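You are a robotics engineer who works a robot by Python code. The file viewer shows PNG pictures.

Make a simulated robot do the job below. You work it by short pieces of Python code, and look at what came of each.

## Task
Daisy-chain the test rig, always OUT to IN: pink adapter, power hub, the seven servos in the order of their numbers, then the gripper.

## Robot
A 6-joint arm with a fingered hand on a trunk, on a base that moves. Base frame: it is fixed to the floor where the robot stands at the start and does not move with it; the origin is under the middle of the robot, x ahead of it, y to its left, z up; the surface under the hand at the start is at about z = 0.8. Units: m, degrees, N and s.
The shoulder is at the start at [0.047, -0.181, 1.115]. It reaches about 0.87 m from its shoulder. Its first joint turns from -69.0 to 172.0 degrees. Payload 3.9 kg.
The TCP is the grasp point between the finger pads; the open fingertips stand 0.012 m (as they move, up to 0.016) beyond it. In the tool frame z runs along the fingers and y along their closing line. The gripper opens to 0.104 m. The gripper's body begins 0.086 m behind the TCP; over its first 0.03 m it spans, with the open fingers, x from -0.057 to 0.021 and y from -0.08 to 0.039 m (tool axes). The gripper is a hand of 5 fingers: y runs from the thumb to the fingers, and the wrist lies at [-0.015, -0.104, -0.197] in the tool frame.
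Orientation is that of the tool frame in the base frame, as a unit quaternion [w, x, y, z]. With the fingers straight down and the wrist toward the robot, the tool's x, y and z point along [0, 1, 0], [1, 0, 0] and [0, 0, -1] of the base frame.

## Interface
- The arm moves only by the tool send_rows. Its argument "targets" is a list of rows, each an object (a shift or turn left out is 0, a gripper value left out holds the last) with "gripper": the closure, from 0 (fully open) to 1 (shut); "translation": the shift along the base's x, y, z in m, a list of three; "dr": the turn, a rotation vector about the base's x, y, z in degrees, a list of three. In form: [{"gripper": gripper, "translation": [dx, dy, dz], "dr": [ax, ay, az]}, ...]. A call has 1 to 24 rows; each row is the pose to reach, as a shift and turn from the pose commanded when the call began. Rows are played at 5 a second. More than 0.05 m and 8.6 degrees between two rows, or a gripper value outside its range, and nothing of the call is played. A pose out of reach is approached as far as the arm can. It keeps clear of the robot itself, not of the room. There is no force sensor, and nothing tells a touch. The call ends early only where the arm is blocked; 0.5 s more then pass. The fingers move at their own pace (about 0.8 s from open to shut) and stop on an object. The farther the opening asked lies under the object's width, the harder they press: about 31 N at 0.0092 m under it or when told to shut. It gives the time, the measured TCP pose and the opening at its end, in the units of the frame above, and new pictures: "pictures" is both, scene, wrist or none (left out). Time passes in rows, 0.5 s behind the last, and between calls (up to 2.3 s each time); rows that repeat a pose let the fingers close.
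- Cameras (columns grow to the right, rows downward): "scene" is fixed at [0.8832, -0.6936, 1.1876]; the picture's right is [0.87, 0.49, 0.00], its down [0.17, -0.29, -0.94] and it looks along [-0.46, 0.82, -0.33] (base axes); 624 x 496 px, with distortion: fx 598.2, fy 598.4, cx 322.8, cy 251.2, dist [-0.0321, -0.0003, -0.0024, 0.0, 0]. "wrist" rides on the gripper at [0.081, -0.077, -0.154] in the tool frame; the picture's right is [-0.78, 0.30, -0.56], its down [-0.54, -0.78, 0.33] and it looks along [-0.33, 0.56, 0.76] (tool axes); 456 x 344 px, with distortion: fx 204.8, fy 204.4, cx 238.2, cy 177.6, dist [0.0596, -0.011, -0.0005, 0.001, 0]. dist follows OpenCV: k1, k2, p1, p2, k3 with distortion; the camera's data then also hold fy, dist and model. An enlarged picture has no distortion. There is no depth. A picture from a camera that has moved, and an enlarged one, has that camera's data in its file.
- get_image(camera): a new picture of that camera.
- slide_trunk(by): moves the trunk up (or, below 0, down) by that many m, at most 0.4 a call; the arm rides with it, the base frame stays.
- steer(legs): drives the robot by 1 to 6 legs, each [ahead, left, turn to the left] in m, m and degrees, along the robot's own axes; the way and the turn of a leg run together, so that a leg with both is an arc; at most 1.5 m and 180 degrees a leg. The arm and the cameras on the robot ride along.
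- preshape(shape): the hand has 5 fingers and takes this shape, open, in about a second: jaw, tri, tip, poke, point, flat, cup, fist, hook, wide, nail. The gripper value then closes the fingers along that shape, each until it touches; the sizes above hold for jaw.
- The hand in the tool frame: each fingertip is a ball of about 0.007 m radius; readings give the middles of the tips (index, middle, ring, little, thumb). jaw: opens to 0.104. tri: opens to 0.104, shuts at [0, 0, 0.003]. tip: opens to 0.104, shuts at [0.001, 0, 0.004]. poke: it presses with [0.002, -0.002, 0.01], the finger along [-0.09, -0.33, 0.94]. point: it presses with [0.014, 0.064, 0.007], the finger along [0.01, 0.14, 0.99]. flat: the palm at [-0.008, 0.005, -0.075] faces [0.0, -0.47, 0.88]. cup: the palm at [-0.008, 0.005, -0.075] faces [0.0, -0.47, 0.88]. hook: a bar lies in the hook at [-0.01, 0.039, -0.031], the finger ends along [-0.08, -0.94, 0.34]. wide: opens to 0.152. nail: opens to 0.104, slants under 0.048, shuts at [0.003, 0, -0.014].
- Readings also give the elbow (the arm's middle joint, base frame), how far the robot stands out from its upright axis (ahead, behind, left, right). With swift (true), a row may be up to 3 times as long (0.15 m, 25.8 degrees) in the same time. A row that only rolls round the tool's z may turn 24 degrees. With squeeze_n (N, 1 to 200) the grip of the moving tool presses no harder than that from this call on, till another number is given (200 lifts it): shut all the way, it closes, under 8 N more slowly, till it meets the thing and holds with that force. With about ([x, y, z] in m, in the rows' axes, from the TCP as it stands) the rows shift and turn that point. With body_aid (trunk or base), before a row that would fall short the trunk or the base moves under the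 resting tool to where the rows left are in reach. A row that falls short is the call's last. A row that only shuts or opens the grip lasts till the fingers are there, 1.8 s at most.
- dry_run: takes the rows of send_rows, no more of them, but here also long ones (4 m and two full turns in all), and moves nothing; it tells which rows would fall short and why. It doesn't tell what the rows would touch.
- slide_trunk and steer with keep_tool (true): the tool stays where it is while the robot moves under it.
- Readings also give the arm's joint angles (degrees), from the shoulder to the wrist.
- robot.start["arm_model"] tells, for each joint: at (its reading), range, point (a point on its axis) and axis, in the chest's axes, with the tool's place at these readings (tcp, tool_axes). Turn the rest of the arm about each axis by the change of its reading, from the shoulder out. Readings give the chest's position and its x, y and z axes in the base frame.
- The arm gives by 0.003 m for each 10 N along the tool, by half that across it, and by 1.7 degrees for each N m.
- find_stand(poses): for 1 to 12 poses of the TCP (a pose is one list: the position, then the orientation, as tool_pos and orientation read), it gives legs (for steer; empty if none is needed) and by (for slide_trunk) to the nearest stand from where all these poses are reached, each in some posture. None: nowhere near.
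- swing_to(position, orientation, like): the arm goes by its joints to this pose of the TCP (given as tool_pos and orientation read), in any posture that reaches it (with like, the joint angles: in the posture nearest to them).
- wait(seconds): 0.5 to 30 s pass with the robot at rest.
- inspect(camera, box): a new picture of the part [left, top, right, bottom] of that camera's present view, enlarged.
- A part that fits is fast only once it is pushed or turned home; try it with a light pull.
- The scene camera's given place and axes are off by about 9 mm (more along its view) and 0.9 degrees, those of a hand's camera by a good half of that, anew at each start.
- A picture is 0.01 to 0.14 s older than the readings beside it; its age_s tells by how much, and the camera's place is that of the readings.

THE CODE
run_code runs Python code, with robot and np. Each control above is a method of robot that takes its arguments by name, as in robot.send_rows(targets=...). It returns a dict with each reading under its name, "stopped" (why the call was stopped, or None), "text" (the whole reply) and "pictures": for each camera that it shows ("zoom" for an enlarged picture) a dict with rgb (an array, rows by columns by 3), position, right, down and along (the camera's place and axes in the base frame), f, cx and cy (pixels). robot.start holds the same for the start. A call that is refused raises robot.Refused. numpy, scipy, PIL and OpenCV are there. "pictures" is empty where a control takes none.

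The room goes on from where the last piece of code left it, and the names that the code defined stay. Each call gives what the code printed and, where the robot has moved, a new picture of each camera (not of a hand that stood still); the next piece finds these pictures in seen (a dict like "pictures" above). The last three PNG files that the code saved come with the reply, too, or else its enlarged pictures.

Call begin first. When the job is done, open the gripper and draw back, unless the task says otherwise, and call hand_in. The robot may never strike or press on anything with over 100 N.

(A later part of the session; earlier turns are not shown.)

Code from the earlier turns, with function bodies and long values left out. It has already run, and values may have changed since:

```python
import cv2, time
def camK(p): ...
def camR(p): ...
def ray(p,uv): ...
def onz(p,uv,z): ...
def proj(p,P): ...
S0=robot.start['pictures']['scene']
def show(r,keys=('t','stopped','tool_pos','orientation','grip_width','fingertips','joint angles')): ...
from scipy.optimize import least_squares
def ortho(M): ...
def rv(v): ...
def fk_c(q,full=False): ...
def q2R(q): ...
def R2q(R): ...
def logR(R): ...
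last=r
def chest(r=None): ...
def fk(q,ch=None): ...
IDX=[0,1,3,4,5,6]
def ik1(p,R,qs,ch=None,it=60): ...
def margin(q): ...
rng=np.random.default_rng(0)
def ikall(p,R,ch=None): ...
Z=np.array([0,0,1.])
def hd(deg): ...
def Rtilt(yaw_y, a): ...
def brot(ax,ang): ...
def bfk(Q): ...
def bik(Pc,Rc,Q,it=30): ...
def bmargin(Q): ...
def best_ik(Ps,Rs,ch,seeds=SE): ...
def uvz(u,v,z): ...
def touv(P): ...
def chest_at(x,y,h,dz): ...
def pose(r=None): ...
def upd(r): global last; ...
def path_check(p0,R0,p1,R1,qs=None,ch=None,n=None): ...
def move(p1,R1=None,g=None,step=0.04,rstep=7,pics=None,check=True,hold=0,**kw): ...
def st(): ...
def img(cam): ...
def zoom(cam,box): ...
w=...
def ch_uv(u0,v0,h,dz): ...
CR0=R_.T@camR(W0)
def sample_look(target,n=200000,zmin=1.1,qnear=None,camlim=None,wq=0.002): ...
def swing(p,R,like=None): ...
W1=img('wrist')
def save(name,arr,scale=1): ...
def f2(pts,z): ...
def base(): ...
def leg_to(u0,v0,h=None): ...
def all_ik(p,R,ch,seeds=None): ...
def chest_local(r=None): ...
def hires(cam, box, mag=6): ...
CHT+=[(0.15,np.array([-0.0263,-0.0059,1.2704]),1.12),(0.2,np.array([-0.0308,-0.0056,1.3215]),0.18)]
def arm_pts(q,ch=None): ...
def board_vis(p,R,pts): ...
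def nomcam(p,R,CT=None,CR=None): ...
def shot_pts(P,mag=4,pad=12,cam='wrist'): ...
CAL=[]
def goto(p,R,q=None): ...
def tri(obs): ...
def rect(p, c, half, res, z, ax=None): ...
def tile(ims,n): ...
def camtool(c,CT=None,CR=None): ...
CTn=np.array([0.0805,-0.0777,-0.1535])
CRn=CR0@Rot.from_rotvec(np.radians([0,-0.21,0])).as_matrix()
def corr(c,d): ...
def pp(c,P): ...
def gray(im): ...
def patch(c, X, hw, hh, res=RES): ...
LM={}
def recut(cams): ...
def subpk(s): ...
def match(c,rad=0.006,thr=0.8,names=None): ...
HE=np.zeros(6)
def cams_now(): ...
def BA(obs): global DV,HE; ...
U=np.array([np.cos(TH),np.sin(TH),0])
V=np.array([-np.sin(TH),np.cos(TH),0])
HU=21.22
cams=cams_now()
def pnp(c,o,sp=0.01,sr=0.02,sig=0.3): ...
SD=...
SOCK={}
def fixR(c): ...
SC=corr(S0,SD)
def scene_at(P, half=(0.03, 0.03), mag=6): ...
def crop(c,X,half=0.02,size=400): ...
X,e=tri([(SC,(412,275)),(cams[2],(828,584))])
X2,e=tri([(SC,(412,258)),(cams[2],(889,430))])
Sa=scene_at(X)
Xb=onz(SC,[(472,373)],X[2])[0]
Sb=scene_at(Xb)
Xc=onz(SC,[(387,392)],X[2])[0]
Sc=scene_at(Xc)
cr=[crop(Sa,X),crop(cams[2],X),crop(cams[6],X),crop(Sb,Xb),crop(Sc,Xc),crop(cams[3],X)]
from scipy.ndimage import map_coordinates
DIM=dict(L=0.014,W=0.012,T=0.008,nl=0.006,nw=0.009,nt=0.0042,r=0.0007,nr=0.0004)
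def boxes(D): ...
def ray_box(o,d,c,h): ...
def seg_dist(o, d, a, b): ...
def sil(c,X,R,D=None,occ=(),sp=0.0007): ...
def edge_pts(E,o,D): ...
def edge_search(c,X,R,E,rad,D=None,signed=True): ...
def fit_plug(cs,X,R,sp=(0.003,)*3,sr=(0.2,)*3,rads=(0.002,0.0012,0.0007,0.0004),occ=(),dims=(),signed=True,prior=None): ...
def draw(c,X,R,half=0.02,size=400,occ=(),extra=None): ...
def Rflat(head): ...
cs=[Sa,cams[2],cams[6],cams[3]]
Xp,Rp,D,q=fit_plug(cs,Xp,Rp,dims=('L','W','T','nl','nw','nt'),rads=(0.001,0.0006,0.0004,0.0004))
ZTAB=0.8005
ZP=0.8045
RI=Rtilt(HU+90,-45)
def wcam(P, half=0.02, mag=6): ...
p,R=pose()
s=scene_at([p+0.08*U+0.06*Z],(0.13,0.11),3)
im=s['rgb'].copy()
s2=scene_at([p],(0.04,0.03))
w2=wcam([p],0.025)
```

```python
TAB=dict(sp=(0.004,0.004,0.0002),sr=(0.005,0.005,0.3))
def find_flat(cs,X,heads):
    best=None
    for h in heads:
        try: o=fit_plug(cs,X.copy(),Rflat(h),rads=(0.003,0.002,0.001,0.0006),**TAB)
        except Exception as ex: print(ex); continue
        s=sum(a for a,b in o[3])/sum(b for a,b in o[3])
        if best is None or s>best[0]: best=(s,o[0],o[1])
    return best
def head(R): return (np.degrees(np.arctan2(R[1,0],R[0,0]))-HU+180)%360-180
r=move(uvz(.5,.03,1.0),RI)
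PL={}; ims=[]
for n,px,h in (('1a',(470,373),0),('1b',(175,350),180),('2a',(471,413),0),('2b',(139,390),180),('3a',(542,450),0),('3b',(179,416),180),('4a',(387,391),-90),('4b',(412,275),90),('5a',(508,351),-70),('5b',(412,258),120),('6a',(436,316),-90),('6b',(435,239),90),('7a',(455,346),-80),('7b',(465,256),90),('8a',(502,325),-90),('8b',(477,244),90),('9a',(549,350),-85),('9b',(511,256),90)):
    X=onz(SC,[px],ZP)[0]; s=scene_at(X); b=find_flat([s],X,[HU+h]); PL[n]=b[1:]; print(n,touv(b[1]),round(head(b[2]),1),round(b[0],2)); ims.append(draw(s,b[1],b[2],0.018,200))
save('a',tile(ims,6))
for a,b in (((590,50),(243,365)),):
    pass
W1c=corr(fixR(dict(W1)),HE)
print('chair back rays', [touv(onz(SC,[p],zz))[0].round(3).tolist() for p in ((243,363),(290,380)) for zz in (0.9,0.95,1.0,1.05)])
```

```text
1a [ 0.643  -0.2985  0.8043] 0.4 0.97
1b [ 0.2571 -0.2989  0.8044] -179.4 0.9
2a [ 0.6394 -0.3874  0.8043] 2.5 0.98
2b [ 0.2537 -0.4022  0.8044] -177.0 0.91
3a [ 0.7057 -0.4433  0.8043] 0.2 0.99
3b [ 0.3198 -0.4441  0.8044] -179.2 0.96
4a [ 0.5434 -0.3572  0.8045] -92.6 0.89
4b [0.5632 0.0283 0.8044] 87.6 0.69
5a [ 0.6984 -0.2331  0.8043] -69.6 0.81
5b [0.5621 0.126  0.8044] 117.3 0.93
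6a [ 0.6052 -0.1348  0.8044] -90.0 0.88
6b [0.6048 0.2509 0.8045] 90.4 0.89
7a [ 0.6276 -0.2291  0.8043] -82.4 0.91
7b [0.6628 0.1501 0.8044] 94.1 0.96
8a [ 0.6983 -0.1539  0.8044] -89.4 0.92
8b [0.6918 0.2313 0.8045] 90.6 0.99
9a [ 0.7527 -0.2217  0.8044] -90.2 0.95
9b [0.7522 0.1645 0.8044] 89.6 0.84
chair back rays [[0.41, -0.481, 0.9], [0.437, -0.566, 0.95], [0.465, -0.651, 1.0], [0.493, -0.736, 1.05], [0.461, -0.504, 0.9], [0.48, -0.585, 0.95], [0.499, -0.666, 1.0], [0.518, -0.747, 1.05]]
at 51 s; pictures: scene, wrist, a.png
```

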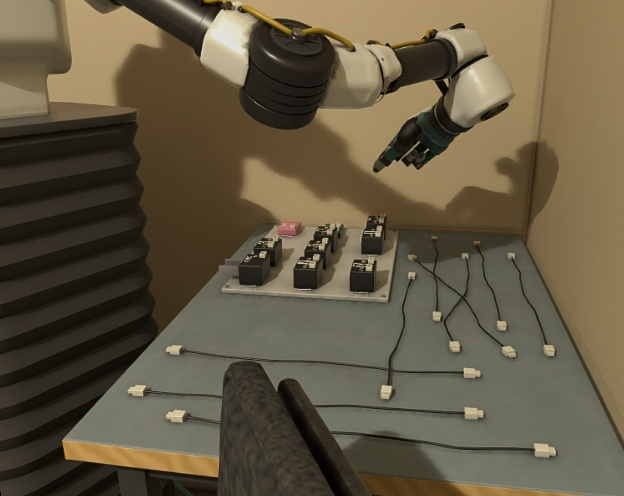

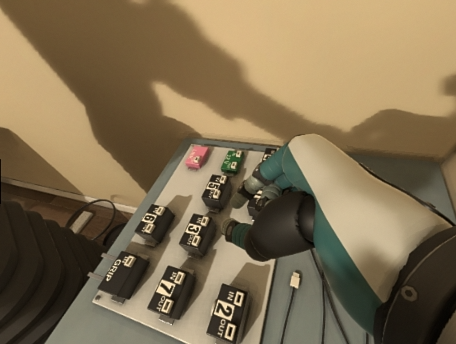

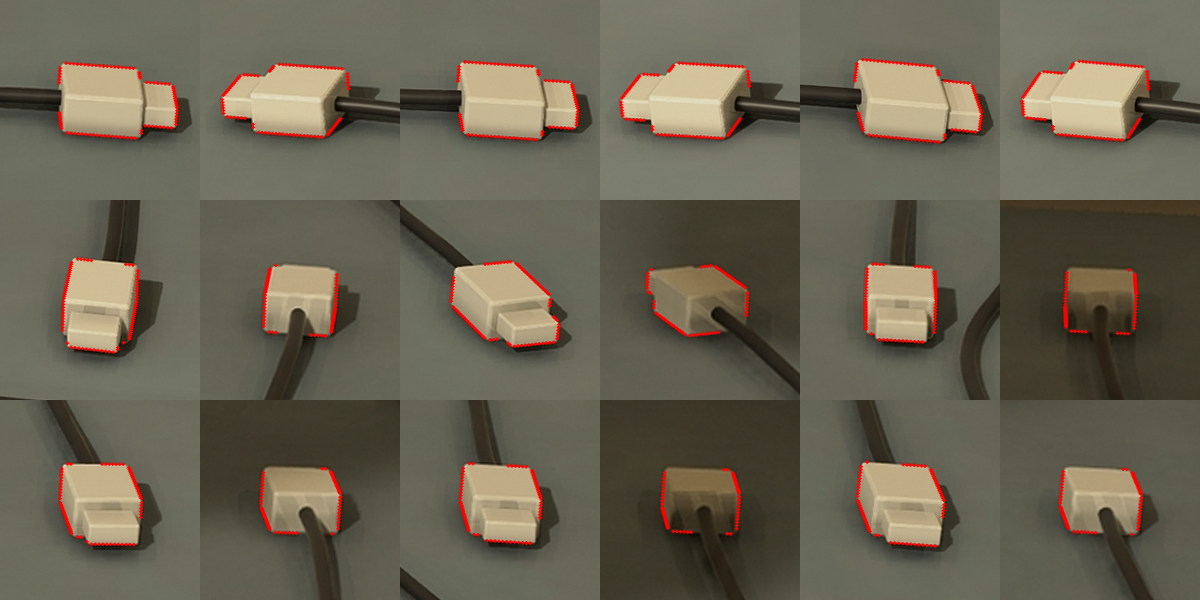

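```python
print('table edge',touv(onz(SC,[[63,441],[258,226],[520,236],[600,478]],ZTAB)))
def chest_model(u0,v0,h,dz):
    zs=[c[0] for c in CHT]; p=np.array([np.interp(dz,zs,[c[1][i] for c in CHT]) for i in range(3)]); pit=np.interp(dz,zs,[c[2] for c in CHT])
    Rz=rv([0,0,np.radians(h)]); return uvz(u0,v0,0)+Rz@p,Rz@rv([0.0037,np.radians(pit),-0.0048])
COL=np.array([[0.2,0.1],[0.2,-0.1],[0.135,0.148],[0.135,-0.148],[-0.17,0.148],[-0.17,-0.148]])
def col_u(h):
    a=np.radians(h-HU); return (COL[:,0]*np.cos(a)-COL[:,1]*np.sin(a)).max()
def stand_ok(u0,v0,h):
    P=np.array([u0,v0])
    return u0+col_u(h)<0.195 and v0<0.025 and v0>-0.37 and np.linalg.norm(P-[-0.51,0.11])>0.45 and np.linalg.norm(P-[0.278,-0.625])>0.36 and np.linalg.norm(P-[0.26,-0.46])>0.34 and np.linalg.norm(P-[0.26,0.26])>0.34
ST=np.array([(u,v,h,dz) for u in (-0.16,-0.12,-0.08,-0.045,-0.015,0.015) for v in np.arange(-0.36,0.03,0.0475) for h in np.arange(25,116,10) for dz in (0.0,0.1,0.2) if stand_ok(u,v,h)])
def st_ch(S): 
    c=[chest_model(*s) for s in S]; return np.array([x[0] for x in c]),np.array([x[1] for x in c])
STp,STR=st_ch(ST); print(len(ST))
UVZ=np.stack([U,V,Z],1)
def env_ok(Q,cp,cR):
    p,R,pts,_=bfk(Q); W=np.einsum('nij,nkj->nki',cR,pts)+cp[:,None]; T=W@UVZ; ok=np.ones(len(Q),bool)
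    chain=np.concatenate([T[:,2:],(T[:,3:4]+T[:,4:5])/2],1); rad=np.array([0.075,0.065,0.05,0.05,0.05])
    ok&=(chain[...,0]+rad<0.79).all(1)&(chain[...,1]+rad<0.325).all(1)
    ok&=~((chain[...,0]>0.36-rad)&(chain[...,1]<-0.52+rad)&(chain[...,2]<1.0+rad)).any(1)
    ok&=(chain[...,2]-rad>0.825).all(1)
    onb=(chain[...,0]>0.27-rad)&(chain[...,0]<0.52+rad*0.5)&(chain[...,1]>-0.09-rad)
    ok&=~(onb&(chain[...,2]-rad<ZARM)).any(1)
    e=pts[:,2]; ok&=(e[:,1]<-0.25)|(e[:,2]>-0.15)|(e[:,0]>0.3)
    return ok
ZARM=0.87
SEA=np.array([[5,45,0,85,90,-75,-20.],[-5,35,0,80,-10,-70,40.],[-20,60,0,100,20,-30,0.]])
def qscore(Q): return np.minimum(np.minimum(bmargin(Q),(-Q[:,5]-8)*1.0),np.minimum(Q[:,3]-25,88-Q[:,1]))
def stand_scores(poses,S=None):
    cp,cR=(STp,STR) if S is None else st_ch(S); n=len(cp); sc=np.full(n,99.); Qs=np.zeros((len(poses),n,7)); alive=np.arange(n)
    for k,(p,R) in enumerate(poses):
        if not len(alive): break
        a=alive; Pc=np.einsum('nji,nj->ni',cR[a],p-cp[a]); Rc=cR[a].transpose(0,2,1)@R; best=np.full(len(a),-99.)
        for sd in (SEA if k==0 else [None]+list(SEA[:2])):
            todo=np.where(best<5)[0]
            if not len(todo): break
            Q,e=bik(Pc[todo],Rc[todo],np.tile(sd,(len(todo),1)) if sd is not None else Qs[k-1,a[todo]],18)
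            s=np.where((e<1e-3)&env_ok(Q,cp[a[todo]],cR[a[todo]]),qscore(Q),-99); m=s>best[todo]; best[todo[m]]=s[m]; Qs[k,a[todo[m]]]=Q[m]
        sc[a]=np.minimum(sc[a],best); alive=a[best>0]
    return sc,Qs
def cur_stand():
    b,h=base(); t=touv(b); return np.array([t[0],t[1],h,0.232-last['trunk travel left (down, up)'][1]])
def plan_stand(poses,top=3,good=18,pr=True):
    S=np.vstack([cur_stand(),ST]); sc,Qs=stand_scores(poses,S); d=S-cur_stand()
    cost=np.linalg.norm(d[:,:2],axis=1)*20+np.abs(d[:,2])*0.08+np.abs(d[:,3])*10+2*(np.abs(d).sum(1)>0)-np.minimum(sc,good)
    o=np.argsort(cost)[:top]
    if pr:
        print('feasible',(sc>0).sum(),'current',round(sc[0]))
        for i in o: print('  ',S[i].round(3),round(sc[i]),[q[IDX].round().astype(int).tolist() for q in Qs[[0,-1] if len(poses)>1 else [0],i]])
    return S[o[0]],sc[o[0]],Qs[:,o[0]]
def Rpick(Rp,a): return Rtilt(np.degrees(np.arctan2(Rp[1,0],Rp[0,0]))+90,a)
t=time.time()
for n in ('1a','4a','5a','8a','9a','4b'):
    for a in (0,53):
        print(n,a,end=' '); plan_stand([(PL[n][0],Rpick(PL[n][1],a))],1)
for n in ('LINKOUT','HUBIN','4IN','2OUT','GIN'):
    for b in (-37,-15):
        print(n,b,end=' '); plan_stand([(SOCK[n]+0.012*Z,Rtilt(HU+90,b))],1)
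print(time.time()-t)
```

```text
table edge [[ 0.2145 -0.5023  0.8005]
 [ 0.2074  0.3018  0.8005]
 [ 0.7898  0.3127  0.8005]
 [ 0.7553 -0.4737  0.8005]]
912
1a 0 feasible 96 current -99
   [-0.015 -0.17  85.     0.2  ] 19 [[-27, 69, 51, 138, -53, -99]]
1a 53 feasible 209 current 17
   [-0.044 -0.148 85.2    0.2  ] 17 [[-49, 63, 57, -133, -34, 151]]
4a 0 feasible 181 current -99
   [-0.08 -0.17 75.    0.2 ] 18 [[-48, 63, 90, 3, -35, 105]]
4a 53 feasible 242 current 27
   [-0.044 -0.148 85.2    0.2  ] 27 [[-30, 39, 84, -15, -88, 63]]
5a 0 feasible 260 current 14
   [-0.045 -0.17  85.     0.2  ] 18 [[-22, 57, 69, 36, -26, 46]]
5a 53 feasible 253 current 28
   [-0.044 -0.148 85.2    0.2  ] 28 [[0, 36, 53, -31, -57, 43]]
8a 0 feasible 279 current 39
   [-0.044 -0.148 85.2    0.2  ] 39 [[-7, 47, 68, 15, -47, 66]]
8a 53 feasible 139 current -99
   [-0.015 -0.123 95.     0.2  ] 22 [[5, 36, 47, -21, -78, 52]]
9a 0 feasible 197 current 25
   [-0.044 -0.148 85.2    0.2  ] 25 [[-1, 51, 50, 28, -37, 51]]
9a 53 feasible 126 current -99
   [-0.045 -0.123 85.     0.1  ] 19 [[20, 42, 44, -22, -73, 36]]
4b 0 feasible 96 current -99
   [ -0.015  -0.123 105.      0.2  ] 21 [[0, 56, 57, 92, -94, -127]]
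4b 53 feasible 101 current -99
   [-0.015 -0.218 85.     0.1  ] 19 [[19, 47, 67, 106, -85, -153]]
LINKOUT -37 feasible 225 current -99
   [-0.045 -0.123 85.     0.2  ] 37 [[16, 14, 83, 60, -78, -17]]
LINKOUT -15 feasible 207 current -99
   [-0.045 -0.17  95.     0.2  ] 36 [[9, 13, 95, 36, -71, -11]]
HUBIN -37 feasible 214 current 2
   [-0.045 -0.123 85.     0.2  ] 20 [[39, 18, 45, 64, -77, -35]]
HUBIN -15 feasible 212 current -99
   [-0.045 -0.123 85.     0.2  ] 35 [[25, 12, 73, 42, -73, -27]]
4IN -37 feasible 163 current -99
   [-0.015 -0.123 85.     0.1  ] 25 [[45, 26, 58, 68, -90, -22]]
4IN -15 feasible 217 current 13
   [-0.045 -0.123 85.     0.2  ] 24 [[41, 20, 49, 49, -72, -39]]
2OUT -37 feasible 227 current 31
   [-0.044 -0.148 85.2    0.2  ] 31 [[-1, 57, 69, 111, -76, -44]]
2OUT -15 feasible 292 current 16
   [-0.044 -0.148 85.2    0.2  ] 16 [[-26, 72, 96, 109, -40, -40]]
GIN -37 feasible 213 current 30
   [-0.044 -0.148 85.2    0.2  ] 30 [[-28, 56, 114, 97, -47, -18]]
GIN -15 feasible 142 current 16
   [-0.044 -0.148 85.2    0.2  ] 16 [[-36, 50, 128, 54, -45, 0]]
11.659550428390503
at 51 s; pictures: none, as the robot has not moved
```

```python
A=[(c['tool'][1].T@(c['position']-c['tool'][0]),logR(CR0.T@c['tool'][1].T@camR(c))) for c in CAL]
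CTn=np.mean([a for a,b in A],0); CRn=CR0@rv(np.mean([b for a,b in A],0)); print(CTn)
CT=CTn+CRn@HE[:3]; CR=CRn@rv(HE[3:])
def tool_of(c): R=np.stack([c['right'],c['down'],c['along']],1)@CR.T; return c['position']-R@CT,R
def hand_mask(uv): return (uv[:,0]>222)&(uv[:,1]>135)&~((uv[:,1]>268)&(uv[:,0]<310))
def wloc(extra=None,mag=4,pr=False,maxd=0.42):
    # wrist picture localised against the board labels
    X=np.array([l['X'] for l in LM.values()]); c0=nomcam(*pose(),CT,CR); uv=proj(c0,X); d=X-c0['position']
    ok=(d@c0['along']>0.08)&(uv[:,0]>12)&(uv[:,0]<444)&(uv[:,1]>12)&(uv[:,1]<335)&~hand_mask(uv)&(np.linalg.norm(d,axis=1)<maxd)&(-d[:,2]/np.linalg.norm(d,axis=1)>0.25)
    P=X[ok] if extra is None else np.vstack([X[ok],np.array(extra).reshape(-1,3)])
    uv=proj(c0,P); c=corr(fixR(hires('wrist',[uv[:,0].min()-16,uv[:,1].min()-16,uv[:,0].max()+16,uv[:,1].max()+16],mag)),HE)
    o=match(c,0.004,0.85)
    if len(o)>=2:
        dd,e=pnp(c,o,0.0006,0.002,0.15); bad=[n for n,x in zip(o,e) if x>0.8]
        if bad and len(o)-len(bad)>=2:
            for n in bad: o.pop(n)
            dd,e=pnp(c,o,0.0006,0.002,0.15)
        c=corr(c,dd); c['n']=len(o); c['e']=float(np.sqrt(np.mean(e**2)))
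    else: c['n']=0; c['e']=9
    if pr: print('loc',c['n'],round(c['e'],2))
    return c
def rel(d=(0,0,0),w=(0,0,0),n=1,hold=0,g=None,**kw):
    d=np.array(d,float); w=np.array(w,float)
    rows=[{'translation':list(map(float,d*k/n)),'dr':list(map(float,w*k/n))} for k in list(range(1,n+1))+[n]*hold]
    if g is not None:
        for x in rows: x['gripper']=float(g)
    return upd(robot.send_rows(targets=rows,**kw))
r=move(uvz(.42,.03,.91),Rtilt(HU+90,-35),hold=2)
t=time.time(); c=wloc(pr=True); print(time.time()-t); pa,Ra=tool_of(c); cum=np.zeros(3)
for d in ([0,0,0],[.5,0,0],[.5,0,0],[.5,0,0],[-.5,0,0],[-.5,0,0],[0,.5,0],[0,.5,0],[0,-.5,0],[0,0,-.5],[0,0,-.5],[0,0,-3],[0,0,3]):
    cum+=d; rel(uvz(*d)/1000,hold=1); c=wloc(); p,R=tool_of(c)
    print(cum,'vis',(touv(p-pa)*1000).round(2),np.degrees(touv(logR(R@Ra.T))).round(2),'read',(touv(pose()[0]-pa)*1000).round(1),c['n'],round(c['e'],2),last['t'])
save('a',np.zeros((8,8,3),np.uint8))
```

```text
[ 0.081  -0.0777 -0.1539]
loc 26 0.15
8.504101991653442
[0. 0. 0.] vis [0.27 0.14 0.29] [0.01 0.03 0.02] read [ 0.4 -0.3 -0.2] 26 0.13 52.5
[0.5 0.  0. ] vis [1.14 1.15 0.55] [0.01 0.07 0.02] read [0.7 0.1 0.5] 26 0.15 53.2
[1. 0. 0.] vis [2.27 0.73 0.26] [0.02 0.02 0.03] read [2.5 0.9 0.4] 26 0.16 53.7
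[1.5 0.  0. ] vis [2.12 1.19 0.83] [0.01 0.06 0.  ] read [2.4 1.4 0.9] 26 0.16 54.5
[1. 0. 0.] vis [2.13 1.24 0.9 ] [0.02 0.05 0.02] read [1.4 1.1 0. ] 26 0.15 55.0
[0.5 0.  0. ] vis [1.09 1.53 0.54] [0.   0.05 0.01] read [0.5 1.1 0.5] 26 0.15 55.5
[0.5 0.5 0. ] vis [0.9  1.94 0.05] [0.02 0.06 0.02] read [0.4 1.5 0.1] 26 0.18 56.0
[0.5 1.  0. ] vis [0.95 1.98 0.09] [0.03 0.05 0.02] read [0.4 1.5 0.1] 26 0.18 56.5
[0.5 0.5 0. ] vis [0.81 2.39 0.67] [0.02 0.04 0.02] read [1.4 2.5 1.5] 26 0.15 57.0
[ 0.5  0.5 -0.5] vis [0.83 2.   0.35] [0.02 0.05 0.04] read [1.4 2.  1.1] 26 0.16 57.5
[ 0.5  0.5 -1. ] vis [ 0.82  2.29 -0.13] [0.01 0.05 0.02] read [1.3 2.4 0.6] 26 0.17 58.0
[ 0.5  0.5 -4. ] vis [ 0.76  1.96 -3.57] [0.06 0.04 0.05] read [ 0.4  1.6 -3.3] 26 0.17 58.6
[ 0.5  0.5 -1. ] vis [ 0.96  1.13 -0.97] [-0.04  0.03  0.01] read [ 1.6  1.4 -2.2] 26 0.16 59.0
at 59 s; pictures: scene, wrist, a.png
```

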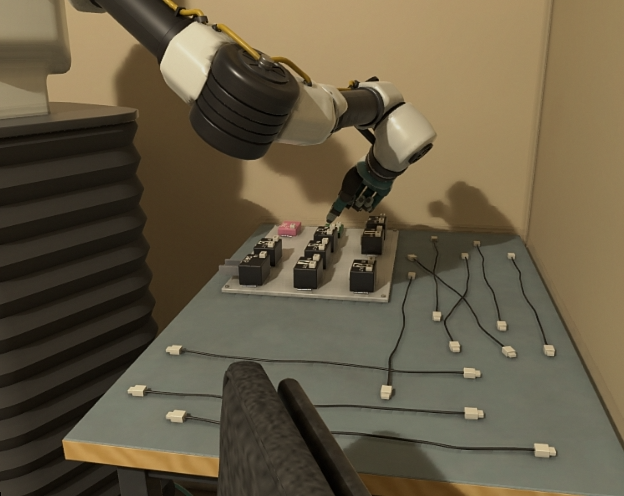

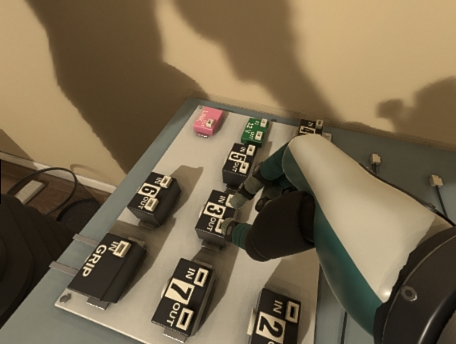

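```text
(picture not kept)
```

```python
PC=np.array([0.0007,0.0,0.0035])
def gval(w): return 1-w/0.104
def pick_pose(X,Rp,a,back=0.001,h=0.0067):
    R=Rpick(Rp,a); c=X-Rp[:,0]*back; c[2]=X[2]-0.004+h
    return c-R@PC,R
X,Rp=PL['5a']; pk,Rk=pick_pose(X,Rp,50)
p0,R0=pose()
w1=uvz(.6,-.1,.97); Rm=Rtilt(HU+55,0)
c1=path_check(p0,R0,w1,Rm); print(c1); c2=path_check(w1,Rm,pk+0.08*Z,Rk,c1[2]); print(c2); c3=path_check(pk+0.08*Z,Rk,pk,Rk,c2[2]); print(c3)
print(touv(np.array(list(arm_pts(c3[2]).values()))))
```

```text
(False, np.float64(0.4444444444444444), array([-44.1472, 106.3791,   0.    ,  95.7413, 163.7876, -20.052 , -52.2529]), -1)
(False, np.float64(0.09090909090909091), array([-55.2219, 110.7808,   0.    ,  77.7575, 164.    ,  -7.643 , -59.7974]), -1)
(False, np.float64(0.3333333333333333), array([-66.    , 134.9922,   0.    , 102.6395, 164.    ,  73.903 , -70.2537]), -1)
[[ 0.6702  0.0502  1.0291]
 [ 0.4346 -0.1232  1.3896]
 [ 0.46   -0.0844  1.2994]
 [ 0.4911 -0.0708  1.0869]
 [ 0.5332 -0.036   1.0805]
 [ 0.4916 -0.0056  1.0002]]
at 59 s; pictures: none, as the robot has not moved
```

```python
def jac(Q):
    p,R,pts,axs=bfk(Q); return np.concatenate([np.cross(axs,p[:,None]-pts),0.3*axs],2)
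def sdet(Q): return np.linalg.det(jac(np.atleast_2d(Q)))*1000
SG=np.sign(sdet(np.array([5,45,0,85,90,-75,-20.])))[0]; print(sdet(np.array([[5,45,0,85,90,-75,-20.],[0,36,0,53,-31,-57,43],[-22,57,0,69,36,-26,46],[-26,72,0,96,109,-40,-40],[-44,106,0,95,163,-20,-52],[-49,63,0,57,-133,-34,151],[-48,63,0,90,3,-35,105]])))
def qscore(Q): return np.minimum(np.minimum(bmargin(Q),SG*sdet(Q)*12),np.minimum(Q[:,3]-25,88-Q[:,1]))
def ik_here(p,R,ch=None,near=None):
    ch=ch or chest(); near=np.array(last['joint angles'] if near is None else near)
    cp,cR=ch; seeds=np.vstack([near,SEA]); s=len(seeds)
    Q,e=bik(np.tile((np.array(p)-cp)@cR,(s,1)),np.tile(cR.T@R,(s,1,1)),seeds,40)
    sc=np.where(e<1e-3,qscore(Q),-99); i=np.argmax(np.minimum(sc,10)-0.01*np.abs(Q-near).max(1))
    if sc[i]<=0: raise RuntimeError('no IK: %s %s'%(Q[i].round(),sc))
    return Q[i]
def jpath(q0_,q1,ch=None,n=40):
    cp,cR=ch or chest(); Q=q0_+np.linspace(0,1,n+1)[:,None]*(q1-q0_); p,R,_,_=bfk(Q)
    return Q,p@cR.T+cp,cR@R,env_ok(Q,np.tile(cp,(n+1,1)),np.tile(cR,(n+1,1,1)))
def play(Ps,Rs,g=None,hold=1,**kw):
    # absolute poses -> rows, in chunks
    pc,Rc=pose(); i=0; Ps=list(Ps)+[Ps[-1]]*hold; Rs=list(Rs)+[Rs[-1]]*hold
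    while i<len(Ps):
        j=min(i+24,len(Ps)); rows=[{'translation':list(map(float,p-pc)),'dr':list(map(float,np.degrees(logR(R@Rc.T))))} for p,R in zip(Ps[i:j],Rs[i:j])]
        for k in range(1,len(rows)):
            if np.linalg.norm(np.array(rows[k]['dr'])-rows[k-1]['dr'])>8.4 or np.linalg.norm(rows[k]['dr'])>150: rows=rows[:k]; j=i+k; break
        if g is not None:
            for x in rows: x['gripper']=float(g)
        r=upd(robot.send_rows(targets=rows,**kw))
        if r['stopped']: return r
        pc,Rc=Ps[j-1],Rs[j-1]; i=j
        if np.linalg.norm(pose()[0]-pc)>0.012: print('off track',r['text']); raise RuntimeError('off track')
    return r
def jmove(p1,R1,g=None,zmin=None,step=0.03,rstep=6,dry=False,q1=None,**kw):
    qa=np.array(last['joint angles']); q1=ik_here(p1,R1) if q1 is None else q1; Q,P,R,ok=jpath(qa,q1,n=120); p0,R0=pose()
    s=np.linspace(0,1,len(P))[:,None]; P=P+(1-s)*(p0-P[0])+s*(p1-P[-1]); e0=logR(R0@R[0].T); e1=logR(R1@R[-1].T); R=np.array([rv((1-a)*e0+a*e1)@x for a,x in zip(s[:,0],R)])
    T=P@UVZ; C=(P+R@CT)@UVZ; d=SG*sdet(Q)
    zmin=min(p0[2],p1[2])-0.015 if zmin is None else zmin
    lift=np.maximum(zmin-P[:,2],0); P[:,2]+=lift
    info='q1 %s zmin %.3f lift %.3f camz %.3f umax %.2f vmax %.2f det %.2f env %s'%(q1[IDX].round(),P[:,2].min(),lift.max(),C[:,2].min(),T[:,0].max(),T[:,1].max(),d.min(),ok.all())
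    if dry: print(info); return T[::20]
    if d.min()<0.15 or not ok[3:].all() or T[:,0].max()>0.765 or T[:,1].max()>0.28: raise RuntimeError('jmove refused: '+info)
    idx=[0]
    for k in range(1,len(P)):
        if np.linalg.norm(P[k]-P[idx[-1]])>step or np.degrees(np.linalg.norm(logR(R[k]@R[idx[-1]].T)))>rstep or np.abs(Q[k]-Q[idx[-1]]).max()>9: idx.append(max(k-1,idx[-1]+1))
    idx=idx[1:]+[len(P)-1]
    return play(P[idx],R[idx],g,**kw)
print(jmove(pk+0.10*Z,Rk,dry=True))
```

```text
[-0.6692 -0.6535 -0.244  -0.2016 -0.0013 -0.3791 -0.1758]
q1 [-14.  51.  82.  -9. -74.  40.] zmin 0.894 lift 0.059 camz 0.949 umax 0.70 vmax 0.03 det 0.46 env True
[[ 0.4216  0.0306  0.9092]
 [ 0.4757 -0.0132  0.8669]
 [ 0.5305 -0.0627  0.8422]
 [ 0.5828 -0.1138  0.8357]
 [ 0.6297 -0.1618  0.8467]
 [ 0.6685 -0.2019  0.8727]
 [ 0.6973 -0.2301  0.9098]]
at 59 s; pictures: none, as the robot has not moved
```

```python
def qscore(Q): return np.minimum(np.minimum(bmargin(Q),SG*sdet(Q)*45),np.minimum(Q[:,3]-25,88-Q[:,1]))
move(pose()[0]+0.06*Z)
r=jmove(pk+0.15*Z,Rk,g=gval(0.026)); st()
r=move(pk+0.015*Z,Rk,hold=2); st(); print(last['fingertips'],touv(pk))
def tips():
    p,R=pose(); return np.array(last['fingertips'])[[0,4]]@R.T+p
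s=scene_at(X+0.01*Z,(0.04,0.035)); w=wcam([X,pose()[0]],0.02)
save('a',tile([draw(s,X,Rp,0.04,600,extra=tips()),draw(w,X,Rp,0.04,600,extra=tips())],2))
```

```text
off track t: 62.1
tool_pos: [0.4935, 0.1401, 0.9463]
orientation: [-0.119, -0.024, 0.975, -0.185]
grip_width: 0.0253
shape: tip
fingertips: [[-0.0002, 0.0187, 0.0035], [-0.0092, -0.003, -0.0462], [-0.0246, -0.0071, -0.055], [-0.037, -0.0085, -0.0622], [0.0003, -0.0207, 0.0029]]
joint angles: [-30.2, 93.9, 0.0, 105.8, 98.6, -42.2, 5.9]
elbow: [0.5279, -0.153, 1.3302]
out of reach, approached as far as the arm can: row 6 (row 6: the arm can't take that pose from this posture; short by 0.005 m and 1.0 degrees)
joints allow a turn about the tool's z of: [0.0, 0.0]
trunk travel left (down, up): [-0.425, 0.032]
robot x, y, heading: [0.0125, -0.1534, 85.2]
stands out: [0.41, 0.308, 0.291, 0.579]
chest position: [0.0139, -0.1848, 1.3232]
chest axes: [[0.0884, 0.9961, -0.0034], [-0.9961, 0.0884, 0.0042], [0.0045, 0.003, 1.0]]
Traceback (most recent call last):
  File "code37", line 4, in <module>
    r=jmove(pk+0.15*Z,Rk,g=gval(0.026)); st()
  File "code36", line 44, in jmove
    return play(P[idx],R[idx],g,**kw)
  File "code36", line 29, in play
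    if np.linalg.norm(pose()[0]-pc)>0.012: print('off track',r['text']); raise RuntimeError('off track')
                                                                         ^^^^^^^^^^^^^^^^^^^^^^^^^^^^^^^
RuntimeError: off track
at 62 s; pictures: scene, wrist
```

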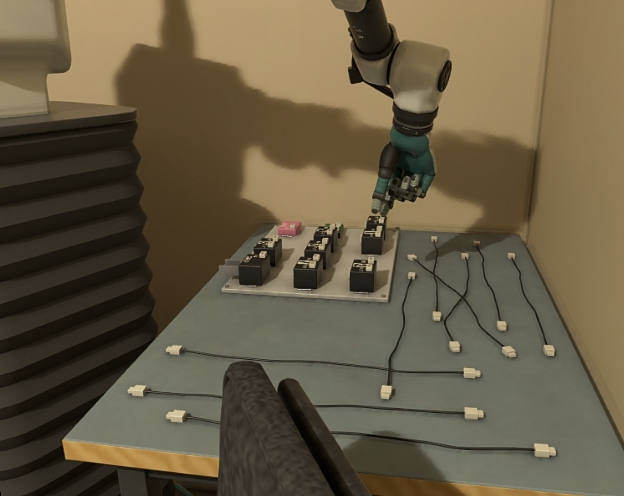

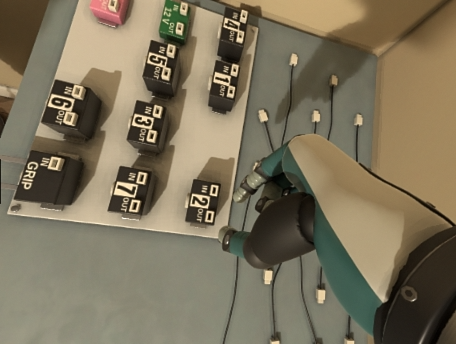

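```python
def plan_j(qa,qb,zmin,ch=None,cost_fn=None,n=24,N=500):
    cp,cR=ch or chest(); s=np.linspace(0,1,n+1)[None,:,None]
    B1=3*s*(1-s)**2; B2=3*s*s*(1-s); line=qa+s*(qb-qa)
    mu=np.zeros((2,7)); sd=np.tile(np.array([18,18,0,22,25,22,25.]),(2,1)); best=None
    dend=min(SG*sdet(qa)[0],SG*sdet(qb)[0],0.3)
    for it in range(6):
        D=mu+rng.normal(size=(N,2,7))*sd; D[0]=mu; D[1]=0
        Q=(line+B1*D[:,0:1]+B2*D[:,1:2]); Qf=Q.reshape(-1,7); p,R,_,_=bfk(Qf); P=p@cR.T+cp; Rw=cR@R; T=(P@UVZ).reshape(N,n+1,3); C=((P+Rw@CT)@UVZ).reshape(N,n+1,3)
        ok=env_ok(Qf,np.tile(cp,(len(Qf),1)),np.tile(cR,(len(Qf),1,1))).reshape(N,n+1); d=(SG*sdet(Qf)).reshape(N,n+1); m=bmargin(Qf).reshape(N,n+1)
        zm=np.minimum(zmin,np.minimum(T[0,0,2]+0.6*np.linalg.norm(T[...,:2]-T[0,0,:2],axis=2),T[0,-1,2]+0.6*np.linalg.norm(T[...,:2]-T[0,-1,:2],axis=2)))-0.004
        viol=np.maximum(zm-T[...,2],0).max(1)*100+np.maximum(zm+0.005-C[...,2],0).max(1)*100+np.maximum(dend*0.9-d,0).max(1)*20+(~ok[:,2:-2]).sum(1)*0.5+np.maximum(min(4,m[0,0],m[0,-1])-m,0).max(1)*0.3+np.maximum(T[...,0]-max(0.74,T[0,0,0],T[0,-1,0]),0).max(1)*100+np.maximum(T[...,1]-max(0.25,T[0,0,1],T[0,-1,1]),0).max(1)*100+np.maximum(0.25-T[...,0],0).max(1)*50
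        if cost_fn: viol=viol+cost_fn(T,Rw.reshape(N,n+1,3,3))
        Rr=Rw.reshape(N,n+1,3,3); ang=np.arccos(np.clip((np.einsum('abij,abij->ab',Rr[:,1:],Rr[:,:-1])-1)/2,-1,1)).sum(1)
        c=viol*3+np.linalg.norm(np.diff(T,axis=1),axis=2).sum(1)*4+ang*0.4+np.abs(D).sum((1,2))*0.002
        o=np.argsort(c)[:30]
        if best is None or c[o[0]]<best[0]: best=(c[o[0]],viol[o[0]],D[o[0]])
        mu=D[o].mean(0); sd=D[o].std(0)*1.1+np.array([.5,.5,0,.5,.5,.5,.5])
    s=np.linspace(0,1,161)[:,None]; D=best[2]
    return qa+s*(qb-qa)+3*s*(1-s)**2*D[0]+3*s*s*(1-s)*D[1],best[1]
def jmove(p1,R1,g=None,zmin=None,step=0.03,rstep=6,dry=False,q1=None,cost_fn=None,**kw):
    qa=np.array(last['joint angles']); q1=ik_here(p1,R1) if q1 is None else q1; p0,R0=pose(); cp,cR=chest()
    zmin=min(p0[2],p1[2]) if zmin is None else zmin
    Q,viol=plan_j(qa,q1,zmin,cost_fn=cost_fn); p,R,_,_=bfk(Q); P=p@cR.T+cp; R=cR@R
    s=np.linspace(0,1,len(P))[:,None]; P=P+(1-s)*(p0-P[0])+s*(p1-P[-1]); e0=logR(R0@R[0].T); e1=logR(R1@R[-1].T); R=np.array([rv((1-a)*e0+a*e1)@x for a,x in zip(s[:,0],R)])
    T=P@UVZ; info='q1 %s viol %.2f z %.3f..%.3f u %.2f..%.2f v %.2f..%.2f det %.2f'%(q1[IDX].round(),viol,T[:,2].min(),T[:,2].max(),T[:,0].min(),T[:,0].max(),T[:,1].min(),T[:,1].max(),(SG*sdet(Q)).min())
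    if dry: print(info); return T[::20]
    if viol>0.6: raise RuntimeError('jmove refused: '+info)
    idx=[0]
    for k in range(1,len(P)):
        if np.linalg.norm(P[k]-P[idx[-1]])>step or np.degrees(np.linalg.norm(logR(R[k]@R[idx[-1]].T)))>rstep or np.abs(Q[k]-Q[idx[-1]]).max()>9: idx.append(max(k-1,idx[-1]+1))
    idx=idx[1:]+[len(P)-1]
    return play(P[idx],R[idx],g,**kw)
print(SG*sdet(np.array(last['joint angles'])))
t=time.time(); print(jmove(pk+0.10*Z,Rk,dry=True,zmin=0.92),time.time()-t)
```

```text
[-0.016]
q1 [-14.  51.  82. -10. -73.  40.] viol 0.03 z 0.910..0.946 u 0.51..0.70 v -0.23..-0.05 det -0.02
[[ 0.5107 -0.048   0.9463]
 [ 0.5464 -0.0647  0.937 ]
 [ 0.5825 -0.0855  0.9286]
 [ 0.618  -0.1092  0.9234]
 [ 0.651  -0.1347  0.9222]
 [ 0.6786 -0.1612  0.9238]
 [ 0.6975 -0.1874  0.9253]
 [ 0.7046 -0.2114  0.9224]
 [ 0.6973 -0.2301  0.9098]] 1.3028922080993652
at 62 s; pictures: none, as the robot has not moved
```

```python
q=ik_here(pk+0.13*Z,Rk); r=swing(pk+0.13*Z,Rk,q); st()
r=move(pk+0.015*Z,Rk,hold=2); st(); print(last['fingertips'],touv(pk))
def tips():
    p,R=pose(); return np.array(last['fingertips'])[[0,4]]@R.T+p
s=scene_at(X+0.01*Z,(0.04,0.035)); w=wcam([X,pose()[0]],0.02)
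save('a',tile([draw(s,X,Rp,0.04,600,extra=tips()),draw(w,X,Rp,0.04,600,extra=tips())],2))
```

```text
t 65.9 uvz [ 0.6971 -0.2311  0.9395] w 0.0253 q [-19.9, 58.3, 0.0, 89.3, -3.0, -78.2, 43.6] base [0.0125, -0.1534, 85.2] trunk [-0.425, 0.032]
t 67.1 uvz [ 0.697  -0.2269  0.8253] w 0.0253 q [-5.1, 38.9, 0.0, 63.9, -23.4, -62.1, 40.7] base [0.0125, -0.1534, 85.2] trunk [-0.425, 0.032]
[[-0.0002, 0.0187, 0.0035], [-0.0092, -0.003, -0.0462], [-0.0246, -0.0071, -0.055], [-0.0362, -0.0076, -0.0629], [0.0003, -0.0207, 0.0029]] [ 0.6973 -0.2301  0.8098]
at 67 s; pictures: scene, wrist, a.png
```

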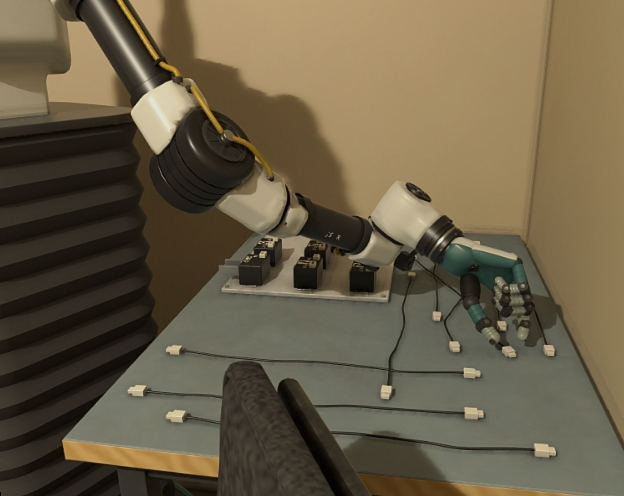

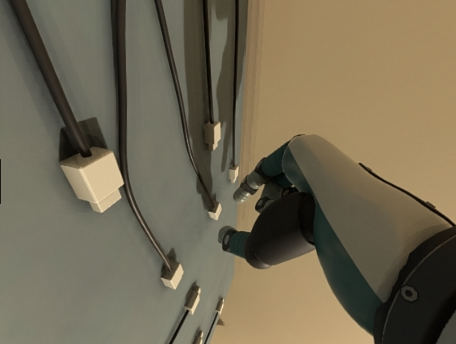

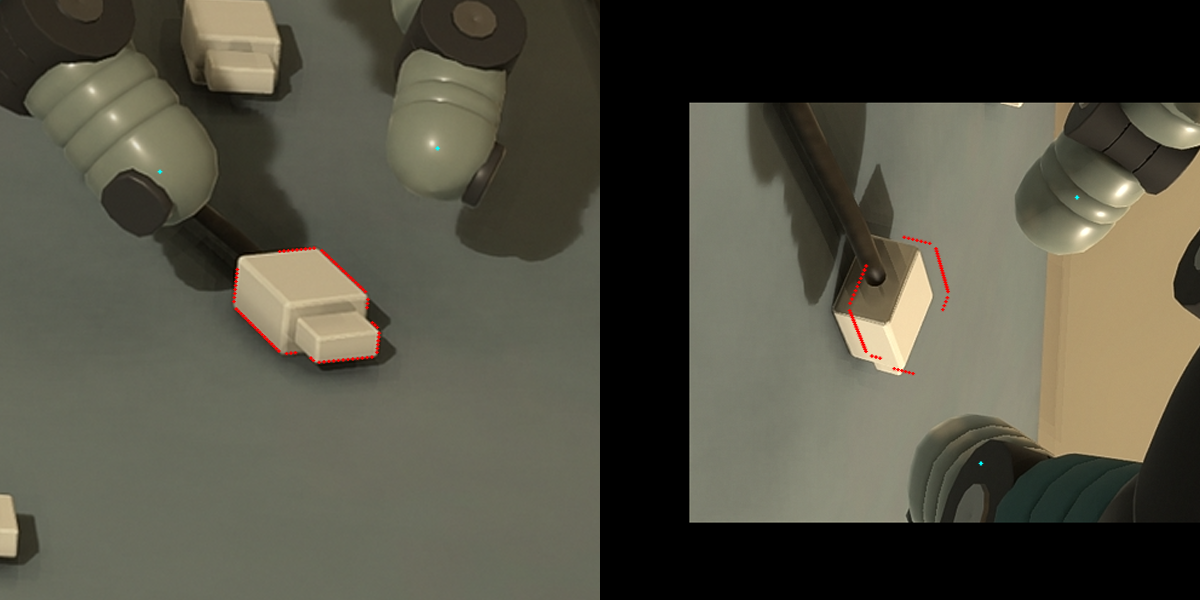

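```python
r=move(pk,Rk,step=0.005,hold=2); st(); print(touv(tips()))
def views(X,Rp,half=0.03,size=500,name='a',occ=()):
    s=scene_at(X,(half,half)); w=wcam([X],half*0.9)
    save(name,tile([draw(s,X,Rp,half,size,extra=tips(),occ=occ),draw(w,X,Rp,half,size,extra=tips(),occ=occ)],2)); return s,w
s,w=views(X,Rp,0.035,600)
o=fit_plug([w],X.copy(),Rp.copy(),sp=(0.003,)*3,sr=(0.01,)*3,rads=(0.003,0.002,0.001,0.0006)); print(touv(o[0]-X)*1000,o[3])
```

```text
t 68.8 uvz [ 0.6971 -0.2318  0.8094] w 0.026 q [-3.6, 37.5, 0.0, 59.2, -25.8, -58.8, 42.3] base [0.0125, -0.1534, 85.2] trunk [-0.425, 0.032]
[[ 0.7167 -0.2281  0.8072]
 [ 0.6783 -0.2409  0.8073]]
[ 0.3938 -0.5858 -0.3651] [(64, 69)]
at 69 s; pictures: scene, wrist, a.png
```

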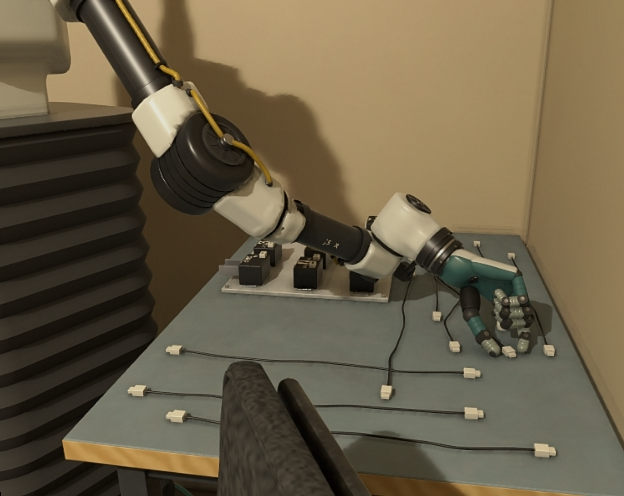

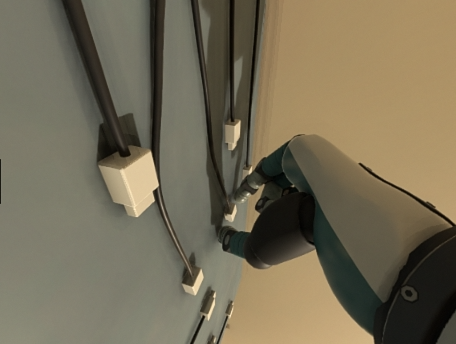

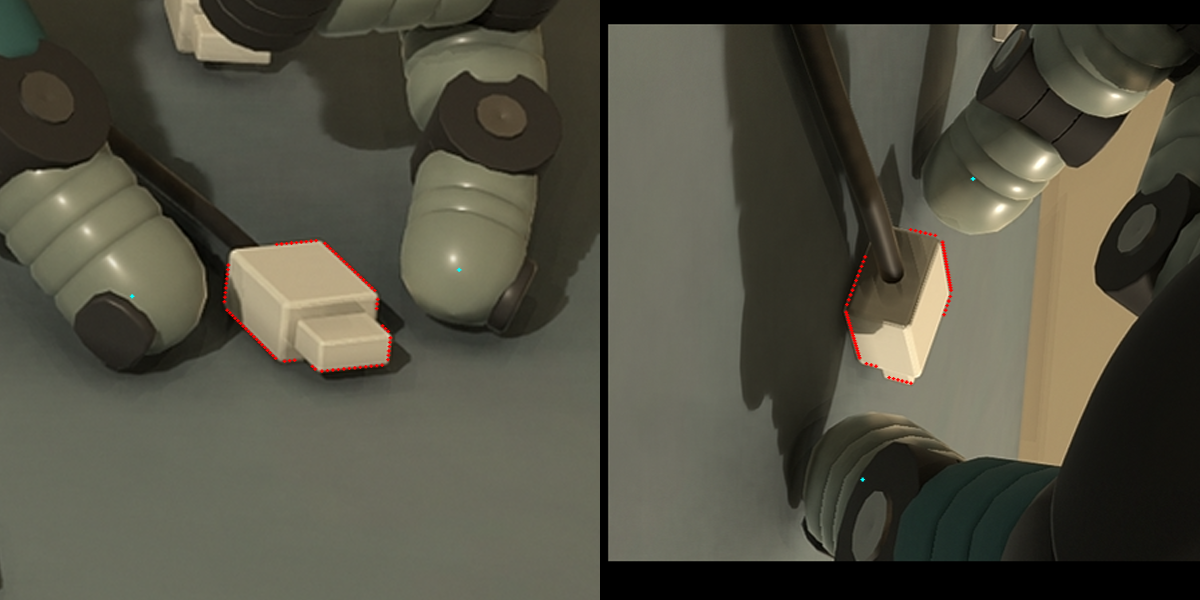

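```python
r=rel(g=1.0,squeeze_n=7); st(); print(last['fingertips'])
s,w=views(X,Rp,0.03,500,'a')
r=rel([0,0,0.025],n=4,hold=1); st(); print(last['fingertips'])
s,w=views(X+0.025*Z,Rp,0.03,500,'b')
```

```text
t 69.6 uvz [ 0.6981 -0.233   0.8098] w 0.0052 q [-3.6, 37.6, 0.0, 59.2, -25.9, -58.8, 42.3] base [0.0125, -0.1534, 85.2] trunk [-0.425, 0.032]
[[0.0004, 0.0133, 0.0049], [-0.0093, -0.0035, -0.0463], [-0.0246, -0.0071, -0.055], [-0.0362, -0.0076, -0.0629], [0.0001, -0.0114, 0.0029]]
t 70.9 uvz [ 0.6981 -0.2328  0.8348] w 0.0049 q [-6.6, 40.5, 0.0, 66.1, -21.4, -63.1, 40.5] base [0.0125, -0.1534, 85.2] trunk [-0.425, 0.032]
[[0.0012, 0.0108, 0.0047], [-0.0082, -0.0028, -0.0537], [-0.0256, -0.0061, -0.0608], [-0.0366, -0.0064, -0.0666], [0.0001, -0.0114, 0.0029]]
at 71 s; pictures: scene, wrist, a.png, b.png
```

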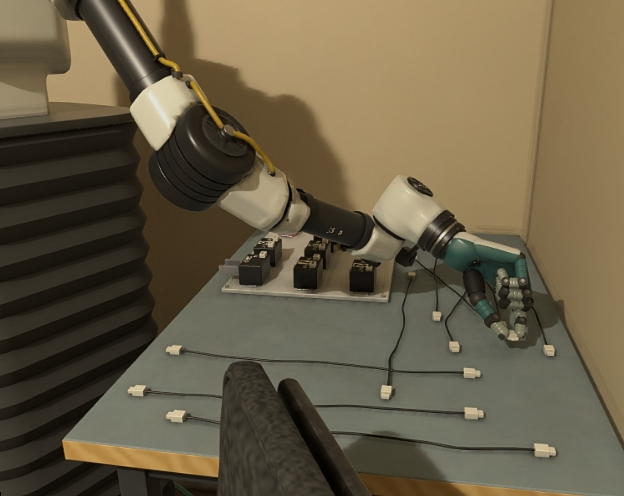

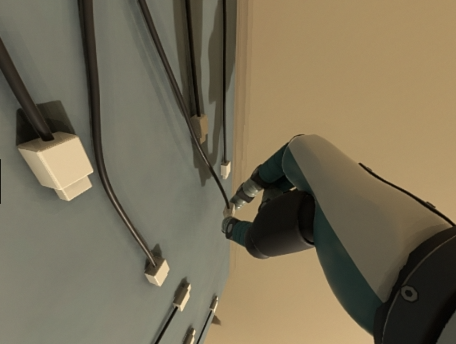

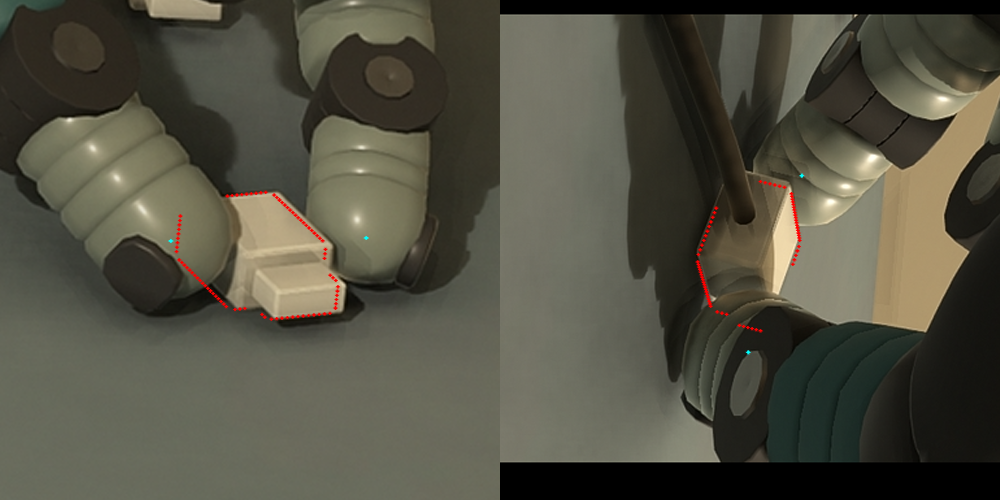

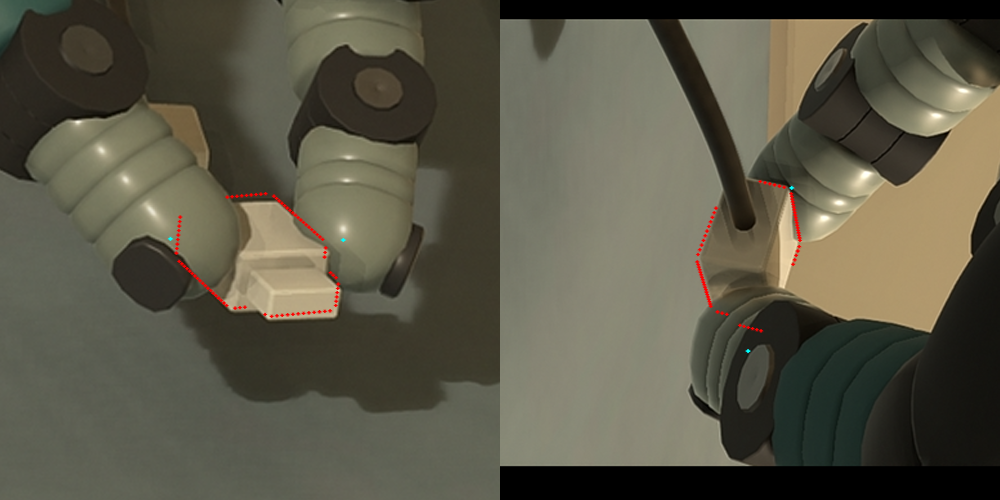

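```python
def occl(p=None,R=None):
    if p is None: p,R=pose()
    f=np.array(last['fingertips']); a,b=f[0],f[4]
    return [(p+R@a,p+R@(a+0.03*np.array([0.05,0.45,-0.89])),0.0072),(p+R@b,p+R@(b+0.03*np.array([0,-0.6,-0.8])),0.0085)]
def inhand(Xt,Rt,use=('s','w'),name='a',sp=0.002,sr=0.12,loc=False,rads=(0.002,0.0012,0.0007,0.0005),signed=False):
    p,R=pose(); X=p+R@Xt; cs=[]
    w=wloc([X]) if loc else wcam([X],0.022)
    p,R=tool_of(w); X=p+R@Xt
    if 'w' in use: cs.append(w)
    s=scene_at(X,(0.025,0.025))
    if 's' in use: cs.append(s)
    oc=occl(p,R); X,Rp,_,q=fit_plug(cs,X,R@Rt,sp=(sp,)*3,sr=(sr,)*3,rads=rads,occ=oc,signed=signed)
    if name: save(name,tile([draw(c,X,Rp,0.022,450,occ=oc) for c in (s,w)],2))
    Xt2=R.T@(X-p); Rt2=R.T@Rp; n=Rt2[:,0]
    print('in hand',(Xt2*1000).round(1),'a',round(np.degrees(np.arctan2(n[2],-n[0])),1),'n.y',round(np.degrees(n[1]),1),'roll',round(np.degrees(Rt2[1,2]),1),'pinch in plug',(Rt2.T@(PC-Xt2)*1000).round(1),q)
    return Xt2,Rt2
p,R=pose(); GX,GR=R.T@(X+0.025*Z-p),R.T@Rp
GX,GR=inhand(GX,GR,name='a')
r=move(pose()[0]+0.12*Z,hold=2); st()
GX,GR=inhand(GX,GR,name='b')
```

```text
in hand [ 4.6 -1.   4.9] a 49.7 n.y -3.6 roll 4.5 pinch in plug [1.4 0.8 4. ] [(40, 44), (25, 44)]
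t 72.4 uvz [ 0.6976 -0.2315  0.9538] w 0.0049 q [-24.1, 63.9, 0.0, 92.6, 1.8, -79.4, 47.7] base [0.0125, -0.1534, 85.2] trunk [-0.425, 0.032]
in hand [ 4.7 -1.3  4.5] a 47.9 n.y -5.4 roll 2.0 pinch in plug [1.8 1.3 3.7] [(41, 45), (7, 33)]
at 73 s; pictures: scene, wrist, a.png, b.png
```

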